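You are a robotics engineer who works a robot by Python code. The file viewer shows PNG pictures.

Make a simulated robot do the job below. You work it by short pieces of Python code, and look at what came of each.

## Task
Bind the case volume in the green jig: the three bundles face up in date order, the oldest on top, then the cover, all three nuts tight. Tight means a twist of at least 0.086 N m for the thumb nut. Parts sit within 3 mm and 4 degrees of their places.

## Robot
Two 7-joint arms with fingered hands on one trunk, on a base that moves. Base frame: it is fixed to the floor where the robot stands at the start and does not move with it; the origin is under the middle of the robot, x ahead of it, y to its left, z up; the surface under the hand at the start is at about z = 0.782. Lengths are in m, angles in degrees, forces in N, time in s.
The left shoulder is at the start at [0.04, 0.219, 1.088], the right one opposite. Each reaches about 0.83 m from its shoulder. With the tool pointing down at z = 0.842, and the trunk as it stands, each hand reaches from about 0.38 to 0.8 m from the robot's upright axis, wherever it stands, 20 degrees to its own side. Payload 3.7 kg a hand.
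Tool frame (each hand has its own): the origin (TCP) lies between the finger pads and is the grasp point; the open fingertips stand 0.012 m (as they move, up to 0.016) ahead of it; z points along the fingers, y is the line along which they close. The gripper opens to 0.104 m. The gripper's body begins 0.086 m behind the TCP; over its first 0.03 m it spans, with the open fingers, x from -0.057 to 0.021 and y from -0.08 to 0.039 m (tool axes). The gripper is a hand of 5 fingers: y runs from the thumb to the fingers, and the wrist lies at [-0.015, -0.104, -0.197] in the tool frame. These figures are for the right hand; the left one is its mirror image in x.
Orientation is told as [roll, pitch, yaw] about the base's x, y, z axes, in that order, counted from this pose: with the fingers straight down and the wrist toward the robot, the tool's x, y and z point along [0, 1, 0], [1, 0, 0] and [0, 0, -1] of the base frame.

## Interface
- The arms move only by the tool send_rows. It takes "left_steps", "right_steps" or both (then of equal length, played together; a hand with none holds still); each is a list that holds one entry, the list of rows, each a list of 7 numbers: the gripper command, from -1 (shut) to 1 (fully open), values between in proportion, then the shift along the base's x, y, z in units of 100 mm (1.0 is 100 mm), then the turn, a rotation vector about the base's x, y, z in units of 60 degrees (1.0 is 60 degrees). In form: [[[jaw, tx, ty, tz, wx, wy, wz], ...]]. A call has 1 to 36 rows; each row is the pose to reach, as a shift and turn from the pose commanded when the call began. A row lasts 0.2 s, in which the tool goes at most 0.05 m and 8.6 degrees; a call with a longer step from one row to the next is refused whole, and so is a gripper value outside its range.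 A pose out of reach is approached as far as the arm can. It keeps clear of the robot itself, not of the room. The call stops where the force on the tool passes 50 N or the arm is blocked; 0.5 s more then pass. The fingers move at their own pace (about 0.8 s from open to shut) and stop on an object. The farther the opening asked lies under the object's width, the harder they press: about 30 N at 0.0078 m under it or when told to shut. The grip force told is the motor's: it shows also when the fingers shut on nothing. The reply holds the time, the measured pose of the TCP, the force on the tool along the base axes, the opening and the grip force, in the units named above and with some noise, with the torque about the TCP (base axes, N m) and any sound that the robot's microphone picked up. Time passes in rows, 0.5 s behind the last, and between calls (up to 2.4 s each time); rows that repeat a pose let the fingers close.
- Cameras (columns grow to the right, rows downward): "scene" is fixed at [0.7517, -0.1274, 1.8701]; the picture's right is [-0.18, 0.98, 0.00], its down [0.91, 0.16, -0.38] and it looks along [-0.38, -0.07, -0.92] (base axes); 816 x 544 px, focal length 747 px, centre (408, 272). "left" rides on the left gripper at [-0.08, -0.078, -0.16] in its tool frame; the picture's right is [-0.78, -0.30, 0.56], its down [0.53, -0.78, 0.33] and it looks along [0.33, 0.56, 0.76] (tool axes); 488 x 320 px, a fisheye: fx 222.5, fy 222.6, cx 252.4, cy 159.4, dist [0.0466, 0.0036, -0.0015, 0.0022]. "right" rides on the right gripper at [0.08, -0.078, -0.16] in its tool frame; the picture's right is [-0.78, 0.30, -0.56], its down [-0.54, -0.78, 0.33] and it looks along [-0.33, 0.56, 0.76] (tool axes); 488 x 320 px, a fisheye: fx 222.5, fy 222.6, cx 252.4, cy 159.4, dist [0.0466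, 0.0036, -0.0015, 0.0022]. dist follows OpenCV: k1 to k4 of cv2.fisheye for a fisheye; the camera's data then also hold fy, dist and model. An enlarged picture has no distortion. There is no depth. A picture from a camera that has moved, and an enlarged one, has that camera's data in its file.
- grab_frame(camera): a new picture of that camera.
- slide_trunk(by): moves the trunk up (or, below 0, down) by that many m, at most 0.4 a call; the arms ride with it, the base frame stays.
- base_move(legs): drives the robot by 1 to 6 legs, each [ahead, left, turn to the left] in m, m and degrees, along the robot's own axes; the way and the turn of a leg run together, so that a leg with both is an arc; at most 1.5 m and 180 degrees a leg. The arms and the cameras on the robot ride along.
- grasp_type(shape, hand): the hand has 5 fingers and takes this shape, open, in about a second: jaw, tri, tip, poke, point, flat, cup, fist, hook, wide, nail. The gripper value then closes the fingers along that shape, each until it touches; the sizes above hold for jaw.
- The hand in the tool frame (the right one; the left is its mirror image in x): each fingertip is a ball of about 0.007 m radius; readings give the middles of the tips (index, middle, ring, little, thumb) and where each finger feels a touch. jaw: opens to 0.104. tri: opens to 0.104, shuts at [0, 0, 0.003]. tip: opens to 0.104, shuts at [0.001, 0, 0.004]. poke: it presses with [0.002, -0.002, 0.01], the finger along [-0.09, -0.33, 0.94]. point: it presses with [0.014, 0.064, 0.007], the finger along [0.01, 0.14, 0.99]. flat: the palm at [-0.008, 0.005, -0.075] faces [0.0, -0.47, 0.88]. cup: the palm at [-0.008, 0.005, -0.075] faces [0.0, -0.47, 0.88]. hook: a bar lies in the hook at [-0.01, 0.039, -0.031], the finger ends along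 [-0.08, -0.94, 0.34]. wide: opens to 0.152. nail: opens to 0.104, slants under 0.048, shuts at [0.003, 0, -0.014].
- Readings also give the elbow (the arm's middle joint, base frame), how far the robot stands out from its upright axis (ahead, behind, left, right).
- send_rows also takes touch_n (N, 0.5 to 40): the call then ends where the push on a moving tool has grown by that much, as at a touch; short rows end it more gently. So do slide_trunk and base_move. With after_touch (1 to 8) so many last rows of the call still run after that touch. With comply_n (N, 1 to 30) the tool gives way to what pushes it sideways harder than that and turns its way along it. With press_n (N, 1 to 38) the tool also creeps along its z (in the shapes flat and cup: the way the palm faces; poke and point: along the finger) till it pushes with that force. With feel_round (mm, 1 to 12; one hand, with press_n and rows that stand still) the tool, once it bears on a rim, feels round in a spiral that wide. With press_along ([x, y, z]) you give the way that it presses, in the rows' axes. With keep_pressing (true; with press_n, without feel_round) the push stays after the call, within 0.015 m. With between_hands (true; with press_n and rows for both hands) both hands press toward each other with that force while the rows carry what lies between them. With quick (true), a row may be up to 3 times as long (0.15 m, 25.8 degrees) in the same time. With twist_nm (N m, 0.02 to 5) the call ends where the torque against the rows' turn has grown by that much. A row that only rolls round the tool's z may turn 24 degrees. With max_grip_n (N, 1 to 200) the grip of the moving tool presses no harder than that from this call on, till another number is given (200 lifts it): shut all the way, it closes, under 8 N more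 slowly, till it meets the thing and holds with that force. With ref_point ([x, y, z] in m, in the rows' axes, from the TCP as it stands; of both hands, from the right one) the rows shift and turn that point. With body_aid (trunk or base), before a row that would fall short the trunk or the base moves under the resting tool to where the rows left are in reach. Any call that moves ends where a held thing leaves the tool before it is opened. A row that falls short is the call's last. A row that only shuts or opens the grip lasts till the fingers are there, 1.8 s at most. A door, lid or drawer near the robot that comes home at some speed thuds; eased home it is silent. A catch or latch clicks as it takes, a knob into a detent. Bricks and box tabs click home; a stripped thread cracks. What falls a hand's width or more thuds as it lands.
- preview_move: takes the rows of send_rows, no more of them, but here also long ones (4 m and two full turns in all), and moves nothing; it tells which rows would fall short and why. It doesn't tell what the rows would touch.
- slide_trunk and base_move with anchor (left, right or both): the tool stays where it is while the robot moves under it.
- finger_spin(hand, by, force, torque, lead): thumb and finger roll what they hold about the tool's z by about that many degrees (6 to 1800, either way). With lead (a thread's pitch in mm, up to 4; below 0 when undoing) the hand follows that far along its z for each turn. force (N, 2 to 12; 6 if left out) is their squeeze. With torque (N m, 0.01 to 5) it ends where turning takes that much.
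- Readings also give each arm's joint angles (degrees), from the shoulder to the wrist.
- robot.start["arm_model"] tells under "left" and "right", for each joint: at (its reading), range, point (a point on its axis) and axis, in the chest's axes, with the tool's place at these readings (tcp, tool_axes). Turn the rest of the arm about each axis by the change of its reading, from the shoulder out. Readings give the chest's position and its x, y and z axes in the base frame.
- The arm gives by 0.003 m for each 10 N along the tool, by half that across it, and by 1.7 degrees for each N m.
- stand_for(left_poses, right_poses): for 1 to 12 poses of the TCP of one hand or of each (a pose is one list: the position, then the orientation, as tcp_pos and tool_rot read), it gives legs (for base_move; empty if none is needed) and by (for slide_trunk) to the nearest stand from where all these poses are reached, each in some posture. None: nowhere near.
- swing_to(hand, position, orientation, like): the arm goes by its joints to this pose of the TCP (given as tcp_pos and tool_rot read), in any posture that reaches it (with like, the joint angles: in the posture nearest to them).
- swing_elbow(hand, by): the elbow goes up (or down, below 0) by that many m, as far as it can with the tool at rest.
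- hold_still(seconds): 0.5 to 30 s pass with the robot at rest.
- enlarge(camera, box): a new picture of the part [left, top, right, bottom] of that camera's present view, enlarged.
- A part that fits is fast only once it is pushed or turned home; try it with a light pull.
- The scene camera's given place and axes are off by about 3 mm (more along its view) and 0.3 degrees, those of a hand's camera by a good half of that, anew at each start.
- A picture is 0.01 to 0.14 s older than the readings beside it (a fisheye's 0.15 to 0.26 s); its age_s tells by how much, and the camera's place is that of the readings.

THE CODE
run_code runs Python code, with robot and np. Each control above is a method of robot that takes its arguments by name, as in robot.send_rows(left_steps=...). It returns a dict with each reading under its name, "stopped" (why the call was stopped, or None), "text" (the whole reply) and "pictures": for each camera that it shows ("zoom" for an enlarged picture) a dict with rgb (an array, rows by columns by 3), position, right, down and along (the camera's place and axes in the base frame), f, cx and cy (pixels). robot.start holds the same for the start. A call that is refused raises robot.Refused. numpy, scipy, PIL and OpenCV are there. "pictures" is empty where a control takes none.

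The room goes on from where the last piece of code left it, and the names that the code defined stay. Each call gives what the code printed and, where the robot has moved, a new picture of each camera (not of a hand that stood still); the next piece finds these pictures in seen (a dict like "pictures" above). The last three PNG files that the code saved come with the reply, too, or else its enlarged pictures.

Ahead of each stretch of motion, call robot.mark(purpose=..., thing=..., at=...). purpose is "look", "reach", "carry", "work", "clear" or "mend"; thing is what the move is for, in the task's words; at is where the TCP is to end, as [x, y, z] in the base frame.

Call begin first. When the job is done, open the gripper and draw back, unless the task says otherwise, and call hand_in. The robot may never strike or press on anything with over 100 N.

Request:
begin()

```text
The code runs in /workdir/runs/start0.
t: 0.0
left_tcp_pos: [0.5147, 0.0289, 1.23]
left_tool_rot: [0.0, 0.1, -0.1]
left_force: [0.7, -0.3, -0.3]
left_torque: [0.01, -0.02, -0.01]
left_opening: 0.1037
left_gripper_force: 0.1
left_shape: jaw
left_fingertips: [[-0.0059, 0.0578, 0.0031], [0.0107, 0.0588, 0.0032], [0.0277, 0.0603, 0.0], [0.0423, 0.0562, -0.0194], [0.0002, -0.0593, 0.0021]]
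left_joint angles: [113.1, 6.7, -53.4, 67.1, 61.4, -114.8, 49.5]
left_elbow: [0.3254, 0.2391, 1.223]
right_tcp_pos: [0.3438, -0.3527, 1.2038]
right_tool_rot: [0.1, 0.0, -0.1]
right_force: [-0.2, 0.6, -0.1]
right_torque: [0.02, -0.02, 0.01]
right_opening: 0.1035
right_gripper_force: 0.1
right_shape: jaw
right_fingertips: [[0.0056, 0.0572, 0.0028], [-0.0113, 0.0591, 0.0044], [-0.0283, 0.0597, -0.0002], [-0.0427, 0.057, -0.0185], [0.0004, -0.0589, 0.0018]]
right_joint angles: [8.9, 116.3, 37.3, 106.1, -66.2, 89.6, -149.6]
right_elbow: [0.0322, -0.4978, 1.241]
trunk travel left (down, up): [-0.325, 0.146]
robot x, y, heading: [0.0029, -0.0001, 0.3]
stands out: [0.591, 0.387, 0.316, 0.577]
chest position: [0.0017, -0.0015, 1.0869]
chest axes: [[1.0, 0.0, -0.001], [0.0, 1.0, 0.0017], [0.001, -0.0017, 1.0]]
at 0 s; pictures: scene, right, left
```

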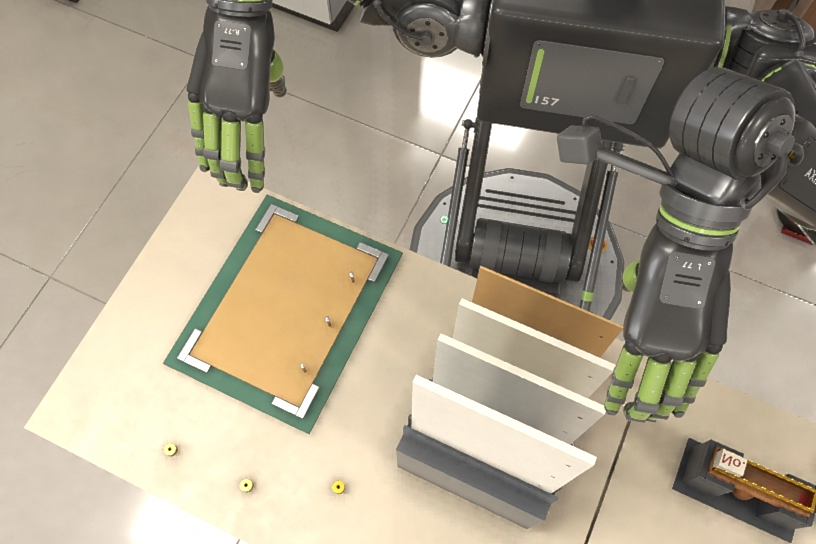

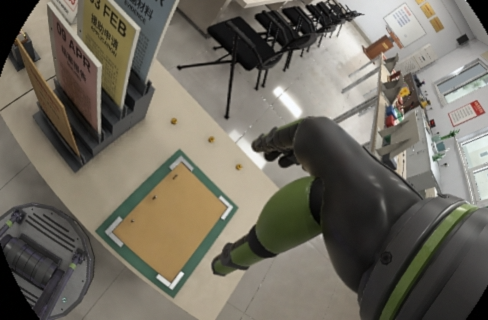

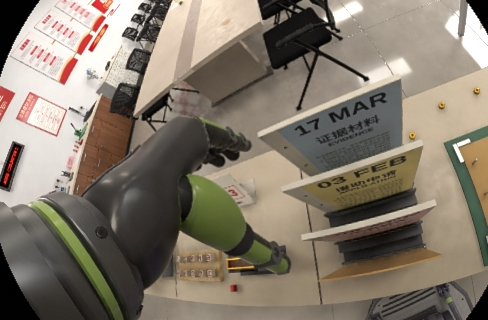

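```python
import numpy as np, cv2, json
from PIL import Image
print(robot.start.keys())
for c,p in robot.start['pictures'].items():
    print(c,{k:(v if k!='rgb' else v.shape) for k,v in p.items()})
print(robot.start['arm_model'])
z1=robot.enlarge(camera='scene',box=[150,180,420,450])
z2=robot.enlarge(camera='scene',box=[380,250,650,540])
z3=robot.enlarge(camera='scene',box=[140,410,380,530])
print(z1['text'])
print({k:(v if k!='rgb' else v.shape) for k,v in z1['pictures']['zoom'].items()})
```

```text
dict_keys(['stopped', 'text', 't', 'left_tcp_pos', 'left_tool_rot', 'left_force', 'left_torque', 'left_opening', 'left_gripper_force', 'left_shape', 'left_fingertips', 'left_joint angles', 'left_elbow', 'right_tcp_pos', 'right_tool_rot', 'right_force', 'right_torque', 'right_opening', 'right_gripper_force', 'right_shape', 'right_fingertips', 'right_joint angles', 'right_elbow', 'trunk travel left (down, up)', 'robot x, y, heading', 'stands out', 'chest position', 'chest axes', 'pictures', 'arm_model'])
scene {'position': array([ 0.7517, -0.1274,  1.8701]), 'right': array([-0.178,  0.984,  0.   ]), 'down': array([ 0.9088,  0.1644, -0.3834]), 'along': array([-0.3773, -0.0682, -0.9236]), 'f': 747.3, 'cx': 408.0, 'cy': 272.0, 'age_s': 0.053, 'rgb': (544, 816, 3)}
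right {'position': array([ 0.2664, -0.2739,  1.3643]), 'right': array([ 0.2972, -0.7766,  0.5555]), 'down': array([-0.777 , -0.5348, -0.3319]), 'along': array([ 0.5548, -0.3329, -0.7624]), 'f': 222.5, 'cx': 252.4, 'cy': 159.4, 'fy': 222.6, 'dist': array([ 0.0466,  0.0036, -0.0015,  0.0022]), 'model': 'fisheye', 'age_s': 0.235, 'rgb': (320, 488, 3)}
left {'position': array([ 0.4383, -0.0513,  1.3888]), 'right': array([-0.2977, -0.7756, -0.5566]), 'down': array([-0.7771,  0.5355, -0.3305]), 'along': array([ 0.5545,  0.3342, -0.7621]), 'f': 222.5, 'cx': 252.4, 'cy': 159.4, 'fy': 222.6, 'dist': array([ 0.0466,  0.0036, -0.0015,  0.0022]), 'model': 'fisheye', 'age_s': 0.174, 'rgb': (320, 488, 3)}
{'left': {'at': [113.11, 6.71, -53.45, 67.13, 61.35, -114.77, 49.49], 'range': [[-66.0, 170.0], [-23.0, 147.0], [-147.0, 147.0], [2.0, 144.0], [-164.0, 164.0], [-115.0, 115.0], [-172.0, 172.0]], 'point': [[0.0389, 0.1524, 0.0004], [0.0389, 0.221, 0.0003], [0.1258, 0.2321, 0.0374], [0.3255, 0.2423, 0.1358], [0.364, 0.1861, 0.2033], [0.4075, 0.0491, 0.341], [0.4406, 0.049, 0.2971]], 'axis': [[0.0, -1.0, 0.0017], [-0.3934, 0.0015, 0.9194], [-0.9131, -0.1175, -0.3905], [0.38, -0.5927, -0.7102], [-0.2185, 0.6885, -0.6915], [-0.6067, -0.6509, -0.4564], [-0.6025, 0.0019, 0.7981]], 'slides': [False, False, False, False, False, False, False], 'tcp': [0.5121, 0.0336, 0.1438], 'tool_axes': [[-0.0002, 1.0, -0.0025], [1.0, 0.0002, 0.0008], [0.0008, -0.0025, -1.0]]}, 'right': {'at': [8.9, 116.29, 37.31, 106.05, -66.2, 89.59, -149.57], 'range': [[-66.0, 170.0], [-23.0, 147.0], [-147.0, 147.0], [2.0, 144.0], [-164.0, 164.0], [-115.0, 115.0], [-172.0, 172.0]], 'point': [[0.0389, -0.1488, 0.0009], [0.0389, -0.2173, 0.001], [0.0323, -0.3026, 0.0428], [0.031, -0.4961, 0.1534], [0.0985, -0.4643, 0.2136],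 [0.2364, -0.3634, 0.3158], [0.2696, -0.3635, 0.2719]], 'axis': [[0.0, -1.0, 0.0017], [-0.9878, -0.0003, -0.1557], [-0.069, -0.8958, 0.439], [-0.7098, 0.3533, 0.6094], [0.6927, 0.5068, 0.5131], [-0.4031, 0.862, -0.3072], [0.6029, -0.0023, -0.7978]], 'slides': [False, False, False, False, False, False, False], 'tcp': [0.3411, -0.3489, 0.1186], 'tool_axes': [[0.0011, 1.0, -0.0021], [1.0, -0.0011, 0.0014], [0.0014, -0.0021, -1.0]]}}
2.01 times; it has an f, cx and cy of its own
{'position': array([ 0.7517, -0.1274,  1.8701]), 'right': array([-0.178,  0.984,  0.   ]), 'down': array([ 0.9088,  0.1644, -0.3834]), 'along': array([-0.3773, -0.0682, -0.9236]), 'f': 1505.7, 'cx': 655.8, 'cy': 185.4, 'age_s': 0.053, 'rgb': (544, 816, 3)}
at 0 s; pictures: 002_zoom.png, 003_zoom.png, 004_zoom.png
```

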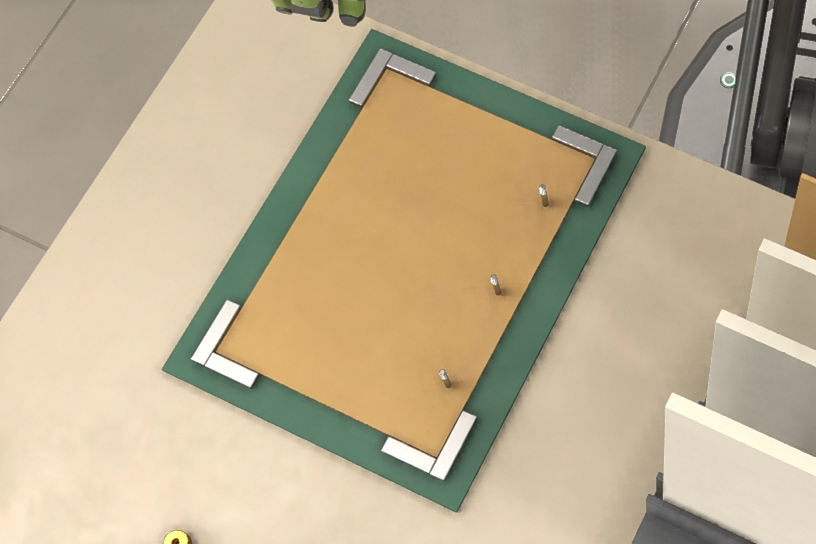

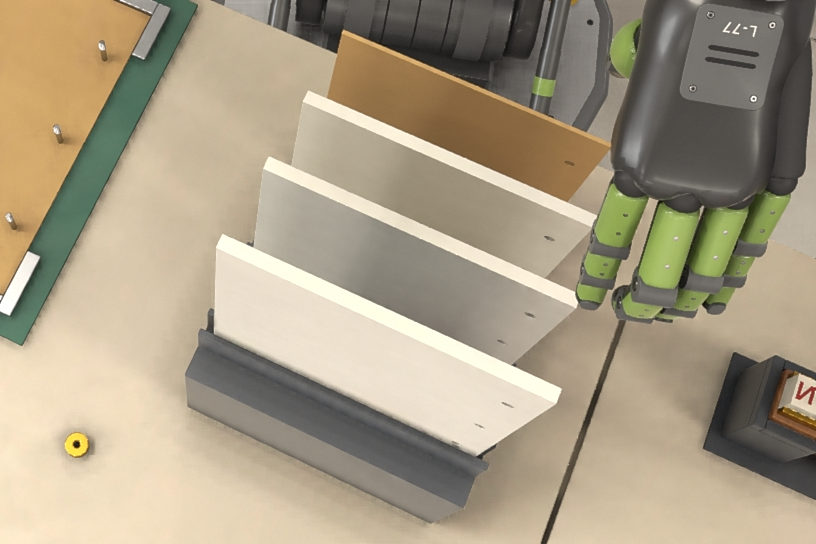

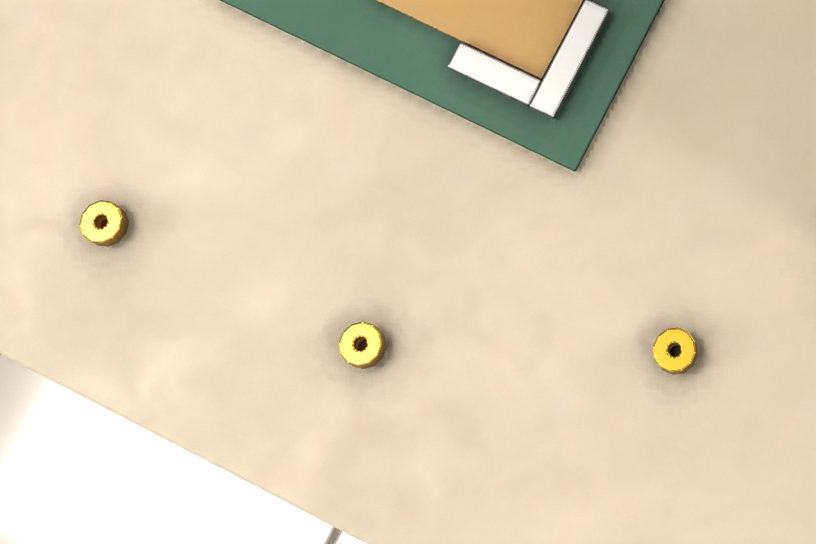

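```python
z4=robot.enlarge(camera='left',box=[245,60,465,300])
z5=robot.enlarge(camera='right',box=[10,0,170,180])
z6=robot.enlarge(camera='right',box=[85,105,260,310])
for z in (z4,z5,z6):
    print(z['text'],{k:(v if k!='rgb' else v.shape) for k,v in z['pictures']['zoom'].items()})
```

```text
1.29 times; it has an f, cx and cy of its own {'position': array([ 0.4383, -0.0513,  1.3888]), 'right': array([-0.2977, -0.7756, -0.5566]), 'down': array([-0.7771,  0.5355, -0.3305]), 'along': array([ 0.5545,  0.3342, -0.7621]), 'f': 288.0, 'cx': 24.7, 'cy': 191.0, 'age_s': 0.174, 'rgb': (488, 488, 3)}
0.96 times; it has an f, cx and cy of its own {'position': array([ 0.2664, -0.2739,  1.3643]), 'right': array([ 0.2972, -0.7766,  0.5555]), 'down': array([-0.777 , -0.5348, -0.3319]), 'along': array([ 0.5548, -0.3329, -0.7624]), 'f': 213.3, 'cx': 457.3, 'cy': 457.3, 'age_s': 0.235, 'rgb': (488, 488, 3)}
1.73 times; it has an f, cx and cy of its own {'position': array([ 0.2664, -0.2739,  1.3643]), 'right': array([ 0.2972, -0.7766,  0.5555]), 'down': array([-0.777 , -0.5348, -0.3319]), 'along': array([ 0.5548, -0.3329, -0.7624]), 'f': 385.2, 'cx': 443.5, 'cy': 115.0, 'age_s': 0.235, 'rgb': (488, 488, 3)}
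at 0 s; pictures: 005_zoom.png, 006_zoom.png, 007_zoom.png
```

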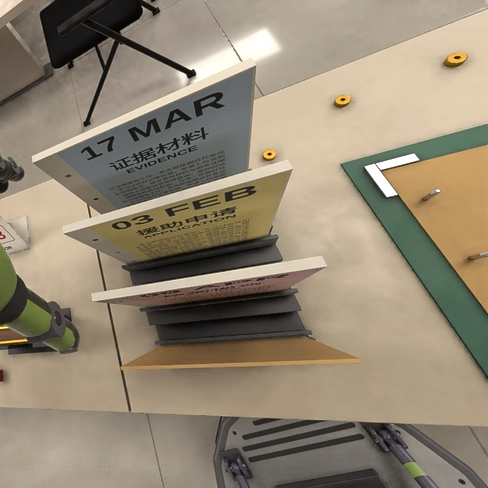

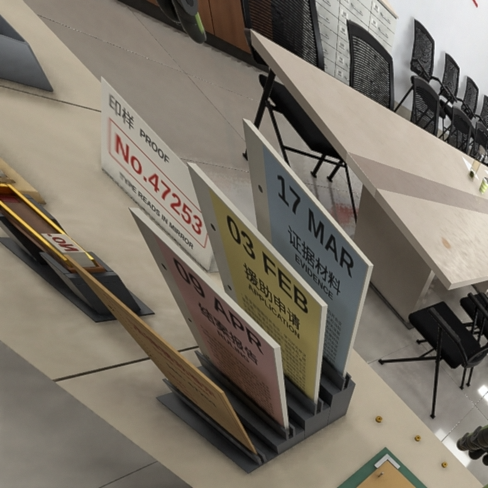

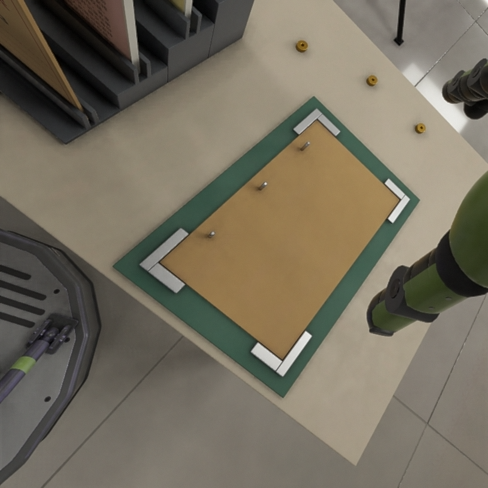

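```python
from scipy.spatial.transform import Rotation as Rot
from scipy.optimize import least_squares
def ray(p,u,v):
    if p.get('model')=='fisheye':
        K=np.array([[p['f'],0,p['cx']],[0,p['fy'],p['cy']],[0,0,1.]])
        q=cv2.fisheye.undistortPoints(np.array([[[u,v]]],float),K,np.array(p['dist'],float))[0,0]
        x,y=q
    else:
        x=(u-p['cx'])/p['f']; y=(v-p['cy'])/p['f']
    d=x*np.array(p['right'])+y*np.array(p['down'])+np.array(p['along'])
    return np.array(p['position']),d/np.linalg.norm(d)
def onz(p,u,v,z):
    o,d=ray(p,u,v); return o+d*(z-o[2])/d[2]
def proj(p,X):
    X=np.atleast_2d(X)-np.array(p['position'])
    c=np.stack([X@p['right'],X@p['down'],X@p['along']],1)
    if p.get('model')=='fisheye':
        r=np.hypot(c[:,0],c[:,1]); th=np.arctan2(r,c[:,2]); k=p['dist']
        td=th*(1+k[0]*th**2+k[1]*th**4+k[2]*th**6+k[3]*th**8)
        return np.stack([p['cx']+p['f']*td*c[:,0]/r,p['cy']+p['fy']*td*c[:,1]/r],1)
    return np.stack([p['cx']+p['f']*c[:,0]/c[:,2],p['cy']+p['f']*c[:,1]/c[:,2]],1)
def tri(*obs):
    A=np.zeros((3,3));b=np.zeros(3);rs=[]
    for p,u,v in obs:
        o,d=ray(p,u,v);M=np.eye(3)-np.outer(d,d);A+=M;b+=M@o;rs.append((o,M))
    X=np.linalg.solve(A,b)
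    return X,[round(float(np.linalg.norm(M@(X-o)))*1000,1) for o,M in rs]
np.set_printoptions(precision=4,suppress=True,linewidth=160)
Z=lambda z:z['pictures']['zoom']
P1,P2,P3,P4,P5,P6=[Z(z) for z in (z1,z2,z3,z4,z5,z6)]
print('jig corners')
for a,b in [((372,30),(284,397)),((645,146),(113,265)),((458,512),(314,96)),((162,371),(420,199))]:
    print(tri((P1,*a),(P6,*b)))
print('back board corners')
for a,b in [((388,68),(282,359)),((594,157),(160,262)),((436,457),(318,121)),((215,351),(401,198))]:
    print(tri((P1,*a),(P6,*b)))
print('post tops')
for a,b in [((542,187),(213,233)),((493,278),(265,184)),((443,373),(308,144))]:
    print(tri((P1,*a),(P6,*b)))
print('nuts')
for a,b in [((101,222),(421,128)),((360,344),(372,79)),((674,350),(302,45))]:
    print(tri((P3,*a),(P6,*b)))
print('tops')
for a,b in [((345,31),(361,360)),((611,146),(121,368)),((308,92),(326,266)),((270,157),(292,168)),((577,294),(65,233)),((222,235),(256,65)),((561,390),(34,161))]:
    print(tri((P2,*a),(P4,*b)))
za=robot.enlarge(camera='scene',box=[300,235,400,335])
zb=robot.enlarge(camera='scene',box=[255,345,345,435])
zc=robot.enlarge(camera='right',box=[50,90,160,180])
```

```text
jig corners
(array([ 0.1988, -0.4711,  0.7538]), [1.8, 1.8])
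(array([ 0.2662, -0.2214,  0.7632]), [2.6, 2.6])
(array([ 0.5804, -0.3034,  0.7707]), [0.6, 0.6])
(array([ 0.5173, -0.5479,  0.7708]), [0.7, 0.7])
back board corners
(array([ 0.2355, -0.4456,  0.7627]), [0.9, 0.9])
(array([ 0.2852, -0.2599,  0.7674]), [2.0, 2.0])
(array([ 0.5445, -0.3289,  0.7725]), [0.1, 0.1])
(array([ 0.4975, -0.5095,  0.7807]), [0.6, 0.6])
post tops
(array([ 0.332 , -0.2904,  0.8024]), [1.5, 1.5])
(array([ 0.4112, -0.3112,  0.8033]), [1.5, 1.5])
(array([ 0.4896, -0.3315,  0.8047]), [0.7, 0.7])
nuts
(array([ 0.6387, -0.4966,  0.7773]), [0.2, 0.2])
(array([ 0.6677, -0.3731,  0.7797]), [2.0, 2.0])
(array([ 0.6464, -0.2441,  0.7785]), [2.4, 2.4])
tops
(array([ 0.3852, -0.1053,  1.0344]), [3.3, 3.3])
(array([0.4314, 0.0752, 1.0255]), [0.9, 0.9])
(array([ 0.4484, -0.1224,  1.078 ]), [2.5, 2.5])
(array([ 0.5098, -0.1378,  1.1295]), [2.5, 2.5])
(array([0.5565, 0.0384, 1.1261]), [0.2, 0.2])
(array([ 0.5703, -0.1542,  1.1755]), [2.0, 2.0])
(array([0.618 , 0.0224, 1.1748]), [0.9, 0.9])
at 0 s; pictures: 008_zoom.png, 009_zoom.png, 010_zoom.png
```

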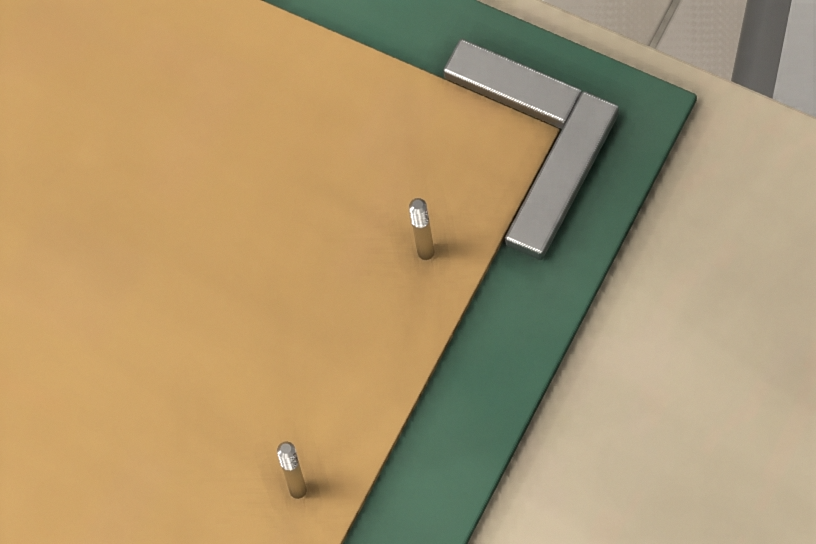

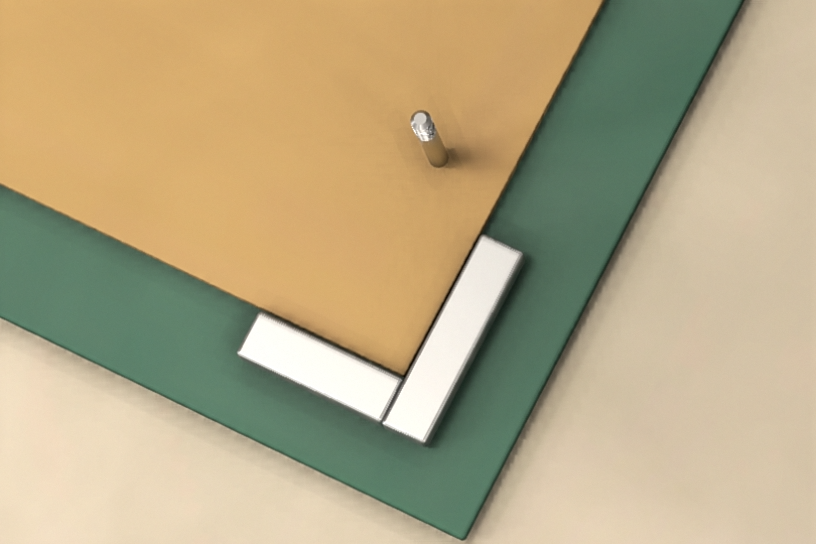

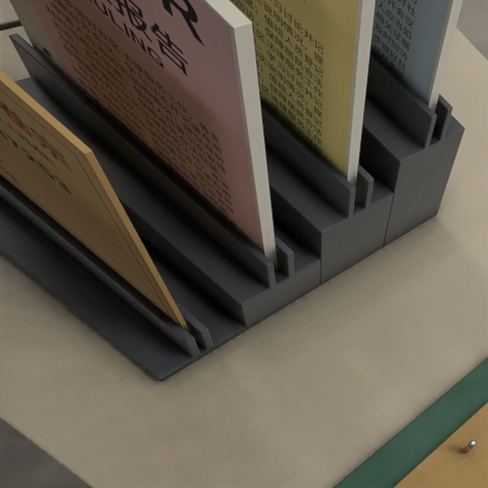

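```python
def zoom(cam,u,v,w,h=None):
    h=h or w
    W,H=(816,544) if cam=='scene' else (488,320)
    b=[int(round(u-w/2)),int(round(v-h/2)),int(round(u+w/2)),int(round(v+h/2))]
    b=[max(0,b[0]),max(0,b[1]),min(W,b[2]),min(H,b[3])]
    return robot.enlarge(camera=cam,box=b)['pictures']['zoom']
A1=zoom('scene',565,445,136,90)
A2=zoom('scene',450,350,136,90)
A3=zoom('scene',590,350,136,90)
print(A1['f'],A2['f'])
```

```text
4483.9 4483.9
at 0 s; pictures: 011_zoom.png, 012_zoom.png, 013_zoom.png
```

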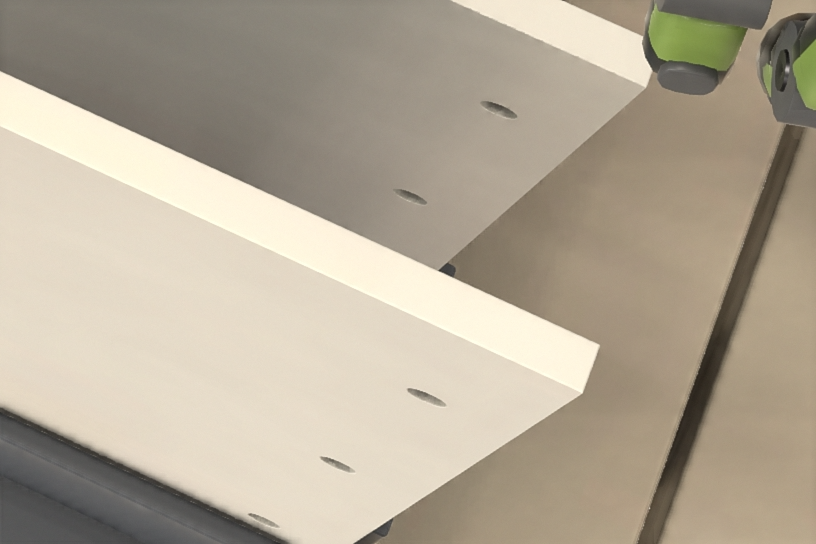

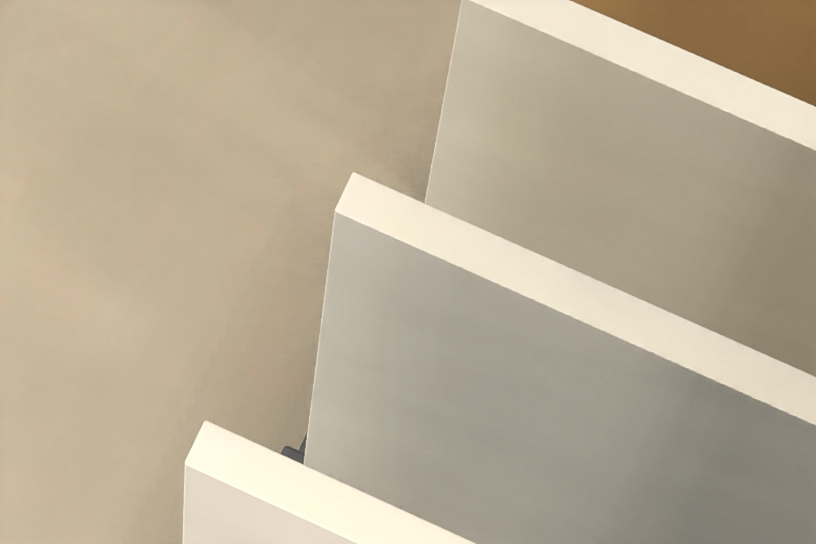

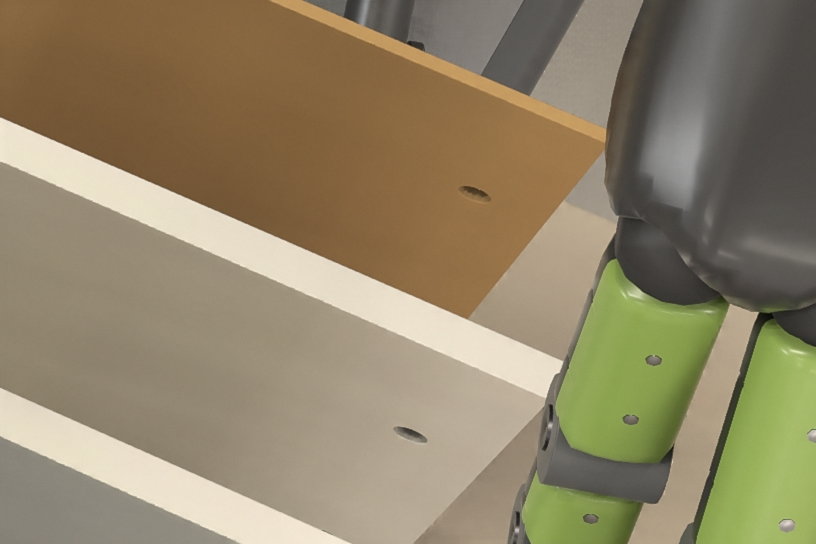

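```python
B1=zoom('right',280,200,170,170)
B2=zoom('right',45,90,70,110)
B3=zoom('scene',235,130,180,150)
```

```text
at 0 s; pictures: 014_zoom.png, 015_zoom.png, 016_zoom.png
```

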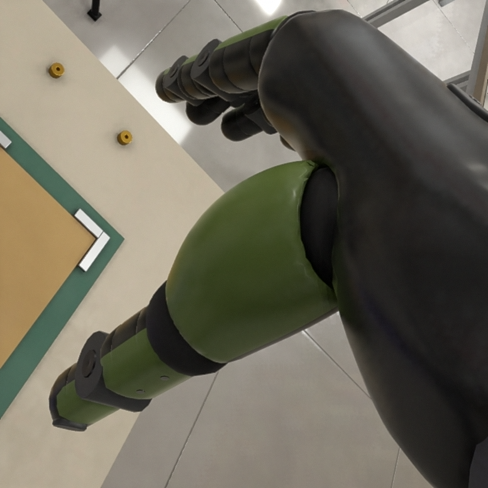

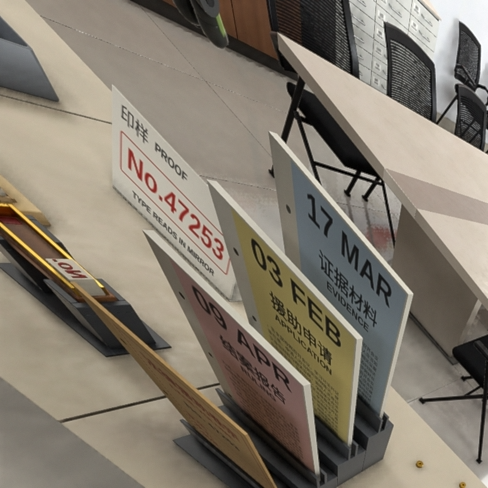

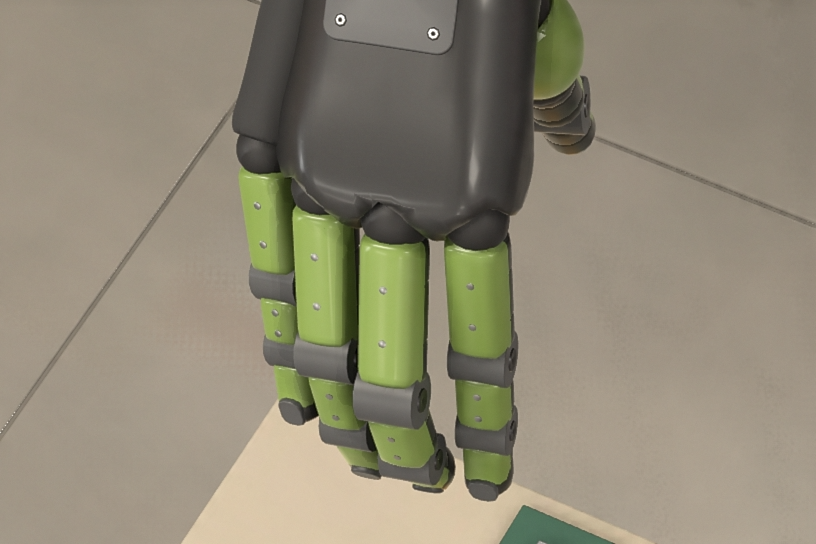

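```python
def base_pic(cam):
    return robot.grab_frame(camera=cam)['pictures'][cam]
def zoom_at(cam,X,bp=None,w=None):
    bp=bp or base_pic(cam)
    u,v=proj(bp,X)[0]
    W,H=(816,544) if cam=='scene' else (488,320)
    if not(0<u<W and 0<v<H): return None
    if cam=='scene': ww,hh=(136,90)
    else: ww=hh=w or 50
    l=int(np.clip(round(u-ww/2),0,W-ww)); t=int(np.clip(round(v-hh/2),0,H-hh))
    return robot.enlarge(camera=cam,box=[l,t,l+ww,t+hh])['pictures']['zoom']
def tile(p,uv,half=30,S=240,label=''):
    k=S/(2*half)
    M=np.array([[k,0,S/2-k*uv[0]],[0,k,S/2-k*uv[1]]])
    t=cv2.warpAffine(p['rgb'],M,(S,S),flags=cv2.INTER_CUBIC)
    t=np.ascontiguousarray(t)
    c=S//2
    for a,b in [((c-40,c),(c-12,c)),((c+12,c),(c+40,c)),((c,c-40),(c,c-12)),((c,c+12),(c,c+40))]:
        cv2.line(t,a,b,(255,0,0),1)
    cv2.putText(t,label,(3,14),cv2.FONT_HERSHEY_SIMPLEX,0.45,(0,0,255),1)
    cv2.rectangle(t,(0,0),(S-1,S-1),(0,0,0),1)
    return t
def mosaic(ts,n,name):
    S=ts[0].shape[0]
    rows=-(-len(ts)//n)
    M=np.zeros((rows*S,n*S,3),np.uint8)
    for i,t in enumerate(ts): M[(i//n)*S:(i//n+1)*S,(i%n)*S:(i%n+1)*S]=t
    Image.fromarray(M).save(name)
# initial guesses, per camera, from the earlier clicks
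clicks={'scene':{ 'p0':(P1,542,187),'p1':(P1,493,278),'p2':(P1,443,373),'n0':(P3,101,222),'n1':(P3,360,344),'n2':(P3,674,350),
  'bbNR':(P1,388,68),'bbNL':(P1,594,157),'bbFL':(P1,436,457),'bbFR':(P1,215,351),
  'covR':(P2,345,31),'pinkR':(P2,308,92),'yelR':(P2,270,157),'bluR':(P2,222,235),'bluL':(P2,561,390),'yelLb':(P2,573,306)},
 'right':{'p0':(P6,213,233),'p1':(P6,265,184),'p2':(P6,308,144),'n0':(P6,421,128),'n1':(P6,372,79),'n2':(P6,302,45),
  'bbNR':(P6,282,359),'bbNL':(P6,160,262),'bbFL':(P6,318,121),'bbFR':(P6,401,198),
  'covR':(P5,200,377),'pinkR':(P5,275,350),'yelR':(P5,322,310),'bluR':(P5,369,268),'bluL':(P5,243,120)},
 'left':{'p1':(P4,486,254),'p2':(P4,437,192),'n1':(P4,457,58),'n2':(P4,343,100),'bbFL':(P4,382,171),
  'covR':(P4,361,363),'pinkR':(P4,326,266),'yelR':(P4,292,168),'bluR':(P4,256,65),'bluL':(P4,34,161),'covL':(P4,121,369),'pinkL':(P4,92,301),'yelL':(P4,65,233)}}
tiles={}
for cam in clicks:
    bp=base_pic(cam); ts=[]
    for k,(p,u,v) in clicks[cam].items():
        o,d=ray(p,u,v); X=o+d
        q=zoom_at(cam,X,bp)
        uv=proj(q,X)[0]
        half=30 if cam=='scene' else 40
        tiles[cam,k]=(q,uv,half)
        ts.append(tile(q,uv,half,label=cam+' '+k))
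    mosaic(ts,4,f'm_{cam}.png')
```

```text
Traceback (most recent call last):
  File "code6", line 45, in <module>
    uv=proj(q,X)[0]
       ~~~~^^^^^
  File "code3", line 16, in proj
    X=np.atleast_2d(X)-np.array(p['position'])
                                ~^^^^^^^^^^^^
TypeError: 'NoneType' object is not subscriptable
at 0 s; pictures: m_scene.png
```

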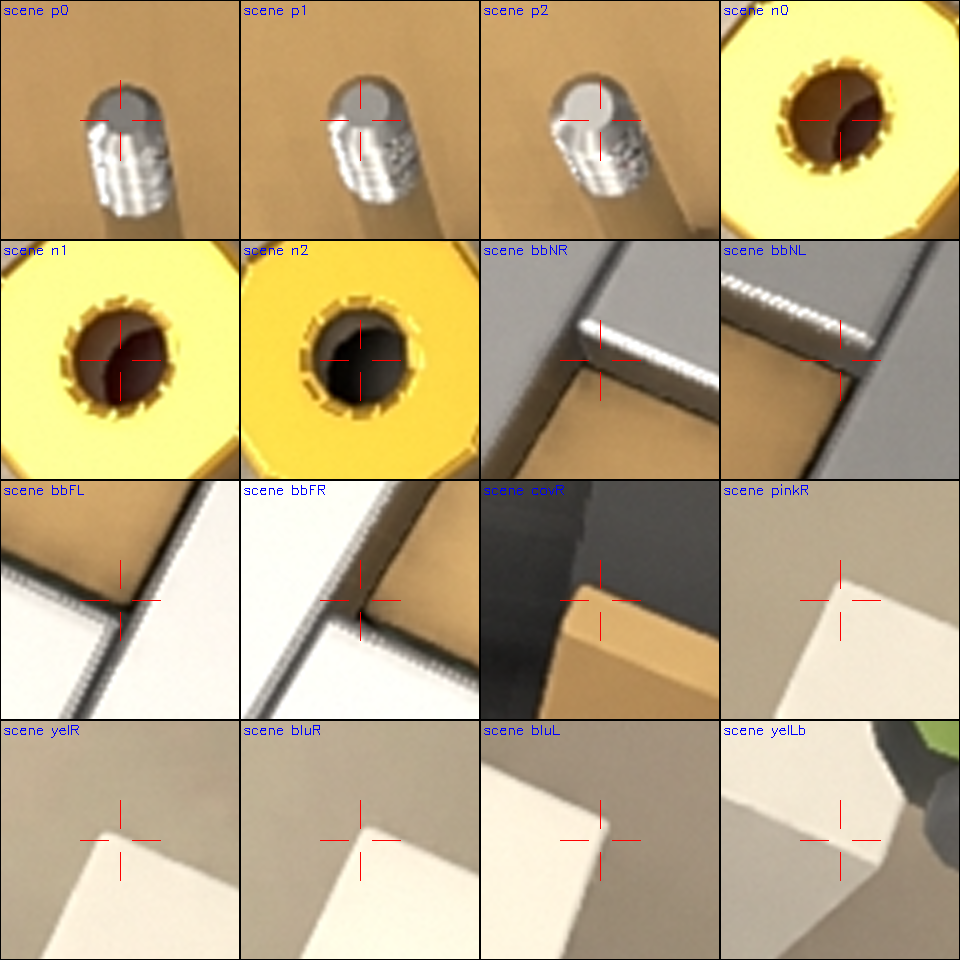

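```python
for cam in ['right','left']:
    bp=base_pic(cam); ts=[]
    for k,(p,u,v) in clicks[cam].items():
        o,d=ray(p,u,v); X=o+d
        q=zoom_at(cam,X,bp)
        if q is None: print('skip',cam,k); continue
        uv=proj(q,X)[0]
        half=40
        tiles[cam,k]=(q,uv,half)
        ts.append(tile(q,uv,half,label=cam+' '+k))
        print(cam,k,q['f'],q['position'],q['along'])
    mosaic(ts,4,f'm_{cam}.png')
```

```text
right p0 1493.9 [ 0.2664 -0.2739  1.3643] [ 0.5548 -0.3329 -0.7624]
right p1 1734.6 [ 0.2664 -0.2739  1.3643] [ 0.5548 -0.3329 -0.7624]
right p2 1820.4 [ 0.2664 -0.2739  1.3643] [ 0.5548 -0.3329 -0.7624]
right n0 1820.4 [ 0.2664 -0.2739  1.3643] [ 0.5548 -0.3329 -0.7624]
right n1 1820.4 [ 0.2664 -0.2739  1.3643] [ 0.5548 -0.3329 -0.7624]
right n2 1820.4 [ 0.2664 -0.2739  1.3643] [ 0.5548 -0.3329 -0.7624]
right bbNR 1394.8 [ 0.2664 -0.2739  1.3643] [ 0.5548 -0.3329 -0.7624]
right bbNL 1285.2 [ 0.2664 -0.2739  1.3643] [ 0.5548 -0.3329 -0.7624]
right bbFL 1820.4 [ 0.2664 -0.2739  1.3643] [ 0.5548 -0.3329 -0.7624]
right bbFR 1820.4 [ 0.2664 -0.2739  1.3643] [ 0.5548 -0.3329 -0.7624]
right covR 847.3 [ 0.2664 -0.2739  1.3643] [ 0.5548 -0.3329 -0.7624]
right pinkR 1107.8 [ 0.2664 -0.2739  1.3643] [ 0.5548 -0.3329 -0.7624]
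right yelR 1219.5 [ 0.2664 -0.2739  1.3643] [ 0.5548 -0.3329 -0.7624]
skip right bluR
skip right bluL
skip left p1
left p2 898.2 [ 0.4383 -0.0513  1.3888] [ 0.5545  0.3342 -0.7621]
left n1 743.2 [ 0.4383 -0.0513  1.3888] [ 0.5545  0.3342 -0.7621]
left n2 948.4 [ 0.4383 -0.0513  1.3888] [ 0.5545  0.3342 -0.7621]
left bbFL 916.8 [ 0.4383 -0.0513  1.3888] [ 0.5545  0.3342 -0.7621]
left covR 810.8 [ 0.4383 -0.0513  1.3888] [ 0.5545  0.3342 -0.7621]
left pinkR 1021.9 [ 0.4383 -0.0513  1.3888] [ 0.5545  0.3342 -0.7621]
left yelR 1214.5 [ 0.4383 -0.0513  1.3888] [ 0.5545  0.3342 -0.7621]
left bluR 1188.3 [ 0.4383 -0.0513  1.3888] [ 0.5545  0.3342 -0.7621]
left bluL 1820.4 [ 0.4383 -0.0513  1.3888] [ 0.5545  0.3342 -0.7621]
left covL 1459.4 [ 0.4383 -0.0513  1.3888] [ 0.5545  0.3342 -0.7621]
left pinkL 1805.6 [ 0.4383 -0.0513  1.3888] [ 0.5545  0.3342 -0.7621]
left yelL 1820.4 [ 0.4383 -0.0513  1.3888] [ 0.5545  0.3342 -0.7621]
at 0 s; pictures: m_right.png, m_left.png
```

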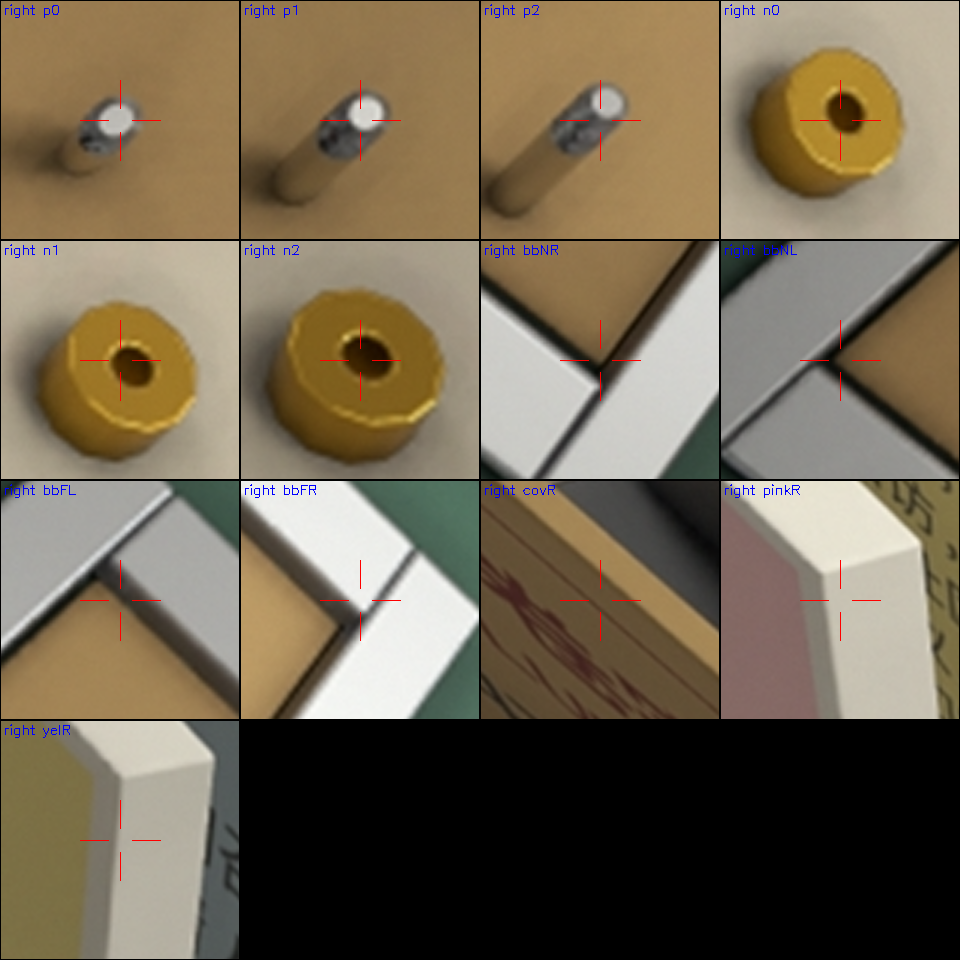

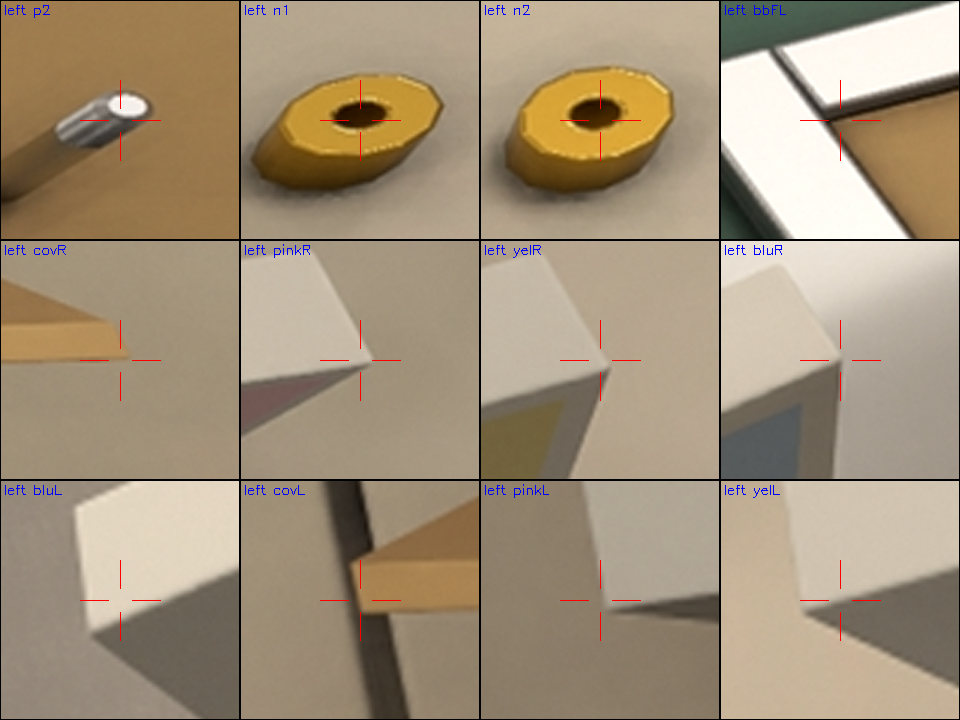

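```python
def from_mosaic(key,x,y,S=240):
    q,uv,half=tiles[key]; k=S/(2*half)
    return q,uv[0]+((x%S)-S/2)/k,uv[1]+((y%S)-S/2)/k
picks={'scene':dict(p0=(122,108),p1=(365,104),p2=(589,104),n0=(837,116),n1=(120,357),n2=(361,356),bbNR=(586,366),bbNL=(853,377),bbFL=(124,608),bbFR=(365,613),covR=(582,584),pinkR=(839,578),yelR=(104,830),bluR=(365,825),bluL=(611,823)),
'right':dict(p0=(116,120),p1=(366,113),p2=(608,102),n0=(845,112),n1=(132,367),n2=(366,357),bbNR=(600,366),bbNL=(835,361),bbFL=(103,583),bbFR=(343,626),pinkR=(822,574),yelR=(121,778)),
'left':dict(p2=(127,106),n1=(359,115),n2=(595,114),bbFL=(833,122),covR=(130,358),pinkR=(373,362),yelR=(610,367),bluR=(842,359),bluL=(91,635),covL=(362,613),pinkL=(607,609),yelL=(803,613))}
OBS=[]  # (cam, view id, picture meta, u, v, point name)
def meta(q): return {k:v for k,v in q.items() if k!='rgb'}
for cam in picks:
    for k,(x,y) in picks[cam].items():
        q,u,v=from_mosaic((cam,k),x,y); OBS.append((cam,cam+'0',meta(q),u,v,k))
def corr(p,c):
    # c: shift (m) and turn (rad) in the camera's own axes
    R=np.stack([p['right'],p['down'],p['along']],1).astype(float)
    U,_,Vt=np.linalg.svd(R); R=U@Vt
    R2=R@Rot.from_rotvec(c[3:]).as_matrix()
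    q=dict(p); q['position']=np.array(p['position'])+R@c[:3]; q['right'],q['down'],q['along']=R2.T
    return q
names=sorted({o[5] for o in OBS})
X0={}
for n in names:
    ob=[(o[2],o[3],o[4]) for o in OBS if o[5]==n]
    if len(ob)>1: X0[n]=tri(*ob)[0]
    else: X0[n]=onz(*ob[0],X0[n[:-1]+'R'][2] if n[:-1]+'R' in X0 else 1.08)
cams=['scene','right','left']
sig={'scene':np.array([.003,.003,.005]+[np.radians(.3)]*3),'right':np.array([.0018]*3+[np.radians(.18)]*3),'left':np.array([.0018]*3+[np.radians(.18)]*3)}
def unpack(x):
    C={c:x[6*i:6*i+6]*sig[c] for i,c in enumerate(cams)}
    P={n:x[18+3*i:21+3*i] for i,n in enumerate(names)}
    return C,P
def res(x):
    C,P=unpack(x); r=[]
    for cam,vid,p,u,v,n in OBS:
        o,d=ray(corr(p,C[cam]),u,v); w=P[n]-o; e=w-d*(w@d)
        r+=list(e/(0.0005 if n.startswith('bb') else 0.00025))
    r+=list(x[:18])
    for grp in (['p0','p1','p2'],['n0','n1','n2'],['bbNR','bbNL','bbFL','bbFR'],['covR','covL'],['pinkR','pinkL'],['yelR','yelL'],['bluR','bluL']):
        m=np.mean([P[g][2] for g in grp]); r+=[(P[g][2]-m)/0.0002 for g in grp]
    return np.array(r)
x0=np.concatenate([np.zeros(18)]+[X0[n] for n in names])
s=least_squares(res,x0); C,PT=unpack(s.x)
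cov=np.linalg.inv(s.jac.T@s.jac)
print('cost',s.cost)
for c in cams: print(c,C[c][:3]*1000,np.degrees(C[c][3:]))
for i,n in enumerate(names): print(n,PT[n],np.sqrt(np.diag(cov)[18+3*i:21+3*i])*1000)
d=lambda a,b:np.linalg.norm(PT[a]-PT[b])
print(d('p0','p1'),d('p1','p2'),d('bbNR','bbNL'),d('bbFR','bbFL'),d('bbNL','bbFL'),d('bbNR','bbFR'),d('bluR','bluL'))
for a,b in [('p0','p2'),('bbNL','bbFL'),('bbNR','bbFR'),('covR','covL'),('pinkR','pinkL'),('yelR','yelL'),('bluR','bluL')]:
    w=PT[b]-PT[a]; print(a,b,np.degrees(np.arctan2(w[1],w[0])),np.linalg.norm(w))
```

```text
cost 10143.073431475965
scene [ 34.1329 -85.387  382.3521] [ 3.1143 -2.0783  5.3896]
right [ -13.415  -102.1029  -11.1303] [2.7444 1.1436 3.7409]
left [ 62.7282 -22.6343 -34.7572] [-4.1867  0.1543 -1.2556]
bbFL [ 0.4412 -0.2143  1.2081] [1.4114 1.4161 2.5193]
bbFR [ 0.4194 -0.2784  1.2086] [1.3731 1.8261 2.5189]
bbNL [ 0.3561 -0.1929  1.2082] [1.3608 1.3504 2.5257]
bbNR [ 0.3363 -0.2517  1.2084] [1.4454 1.6298 2.5271]
bluL [ 0.4712 -0.0974  1.3184] [1.4651 1.372  1.5427]
bluR [ 0.4544 -0.1543  1.32  ] [1.3761 1.2206 1.5277]
covL [ 0.409  -0.0899  1.2938] [1.2768 1.5813 2.2721]
covR [ 0.3991 -0.1385  1.2938] [1.3243 1.2441 2.2544]
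n0 [ 0.4644 -0.2718  1.2223] [1.4971 1.73   2.2837]
n1 [ 0.4733 -0.2357  1.223 ] [1.5367 1.4922 2.2762]
n2 [ 0.4724 -0.1966  1.2239] [1.5238 1.3152 2.2669]
p0 [ 0.3697 -0.2038  1.2151] [1.2865 1.3396 2.3929]
p1 [ 0.3956 -0.2119  1.2155] [1.2745 1.3689 2.3842]
p2 [ 0.4241 -0.2163  1.2147] [1.3177 1.39   2.3826]
pinkL [ 0.4278 -0.0913  1.2991] [1.304  1.454  1.6753]
pinkR [ 0.4158 -0.1435  1.2991] [1.2477 1.2245 1.6512]
yelL [ 0.4446 -0.0969  1.3165] [1.3788 1.4184 1.5609]
yelR [ 0.4362 -0.1485  1.3165] [1.3003 1.2148 1.5351]
0.027173749588710317 0.028879618733314856 0.06203358786866409 0.06773839190442127 0.08783740719680963 0.0872406050337472 0.05928195003503395
p0 p2 -12.999254597601912 0.05589021159458492
bbNL bbFL -14.119761383099869 0.08783740719680963
bbNR bbFR -17.8390198912498 0.0872406050337472
covR covL 78.4964503563646 0.04955516887203616
pinkR pinkL 76.98984594076636 0.05356946011907177
yelR yelL 80.81609278609226 0.05219263922383203
bluR bluL 73.57955169860762 0.05928195003503395
at 0 s; pictures: none, as the robot has not moved
```

```python
for n in names:
    ob=[(o[2],o[3],o[4]) for o in OBS if o[5]==n]
    if len(ob)>1:
        print(n,[o[0] for o in OBS if o[5]==n],tri(*ob))
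        if len(ob)==3:
            print('    ',tri(ob[0],ob[1]),tri(ob[0],ob[2]),tri(ob[1],ob[2]))
    else: print(n,X0[n])
```

```text
bbFL ['scene', 'right', 'left'] (array([ 0.5427, -0.3286,  0.7803]), [3.9, 3.1, 5.4])
     (array([ 0.545 , -0.3272,  0.7735]), [1.0, 1.0]) (array([ 0.5431, -0.331 ,  0.7779]), [4.4, 4.4]) (array([ 0.5363, -0.3254,  0.795 ]), [1.9, 1.9])
bbFR ['scene', 'right'] (array([ 0.4965, -0.5116,  0.7733]), [0.7, 0.7])
bbNL ['scene', 'right'] (array([ 0.285 , -0.2592,  0.7642]), [1.9, 1.9])
bbNR ['scene', 'right'] (array([ 0.2348, -0.447 ,  0.7598]), [0.7, 0.7])
bluL ['scene', 'left'] (array([0.6171, 0.0237, 1.1749]), [0.0, 0.0])
bluR ['scene', 'left'] (array([ 0.5699, -0.154 ,  1.1762]), [2.0, 2.0])
covL [0.4309 0.0577 1.08  ]
covR ['scene', 'left'] (array([ 0.3825, -0.1058,  1.0291]), [2.9, 2.9])
n0 ['scene', 'right'] (array([ 0.6387, -0.496 ,  0.7796]), [0.2, 0.2])
n1 ['scene', 'right', 'left'] (array([ 0.6293, -0.3795,  0.8702]), [50.9, 28.1, 56.5])
     (array([ 0.6676, -0.374 ,  0.7798]), [1.2, 1.2]) (array([ 0.6356, -0.3825,  0.8938]), [51.6, 51.6]) (array([ 0.5591, -0.351 ,  0.9665]), [18.3, 18.3])
n2 ['scene', 'right', 'left'] (array([ 0.6219, -0.2656,  0.8812]), [45.5, 40.0, 54.7])
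     (array([ 0.6463, -0.2442,  0.7798]), [2.1, 2.1]) (array([ 0.6323, -0.2609,  0.9398]), [43.3, 43.3]) (array([ 0.5653, -0.2633,  0.9607]), [33.3, 33.3])
p0 ['scene', 'right'] (array([ 0.3317, -0.2901,  0.8038]), [1.6, 1.6])
p1 ['scene', 'right'] (array([ 0.4111, -0.3107,  0.8065]), [1.2, 1.2])
p2 ['scene', 'right', 'left'] (array([ 0.488 , -0.3322,  0.8168]), [3.9, 3.0, 5.1])
     (array([ 0.4899, -0.3311,  0.8095]), [1.1, 1.1]) (array([ 0.4883, -0.3342,  0.8153]), [4.2, 4.2]) (array([ 0.4831, -0.3291,  0.8298]), [1.9, 1.9])
pinkL [0.4948 0.0569 1.08  ]
pinkR ['scene', 'right', 'left'] (array([ 0.4481, -0.12  ,  1.0869]), [3.8, 3.9, 3.4])
     (array([ 0.4495, -0.1178,  1.0843]), [3.1, 3.1]) (array([ 0.448 , -0.1226,  1.0797]), [2.5, 2.5]) (array([ 0.4448, -0.1205,  1.0925]), [2.0, 2.0])
yelL [0.5778 0.057  1.08  ]
yelR ['scene', 'right', 'left'] (array([ 0.5086, -0.1359,  1.1328]), [3.2, 3.7, 3.3])
     (array([ 0.5101, -0.1339,  1.131 ]), [2.7, 2.7]) (array([ 0.5094, -0.1383,  1.1287]), [2.2, 2.2]) (array([ 0.5044, -0.136 ,  1.1377]), [1.9, 1.9])
at 0 s; pictures: none, as the robot has not moved
```

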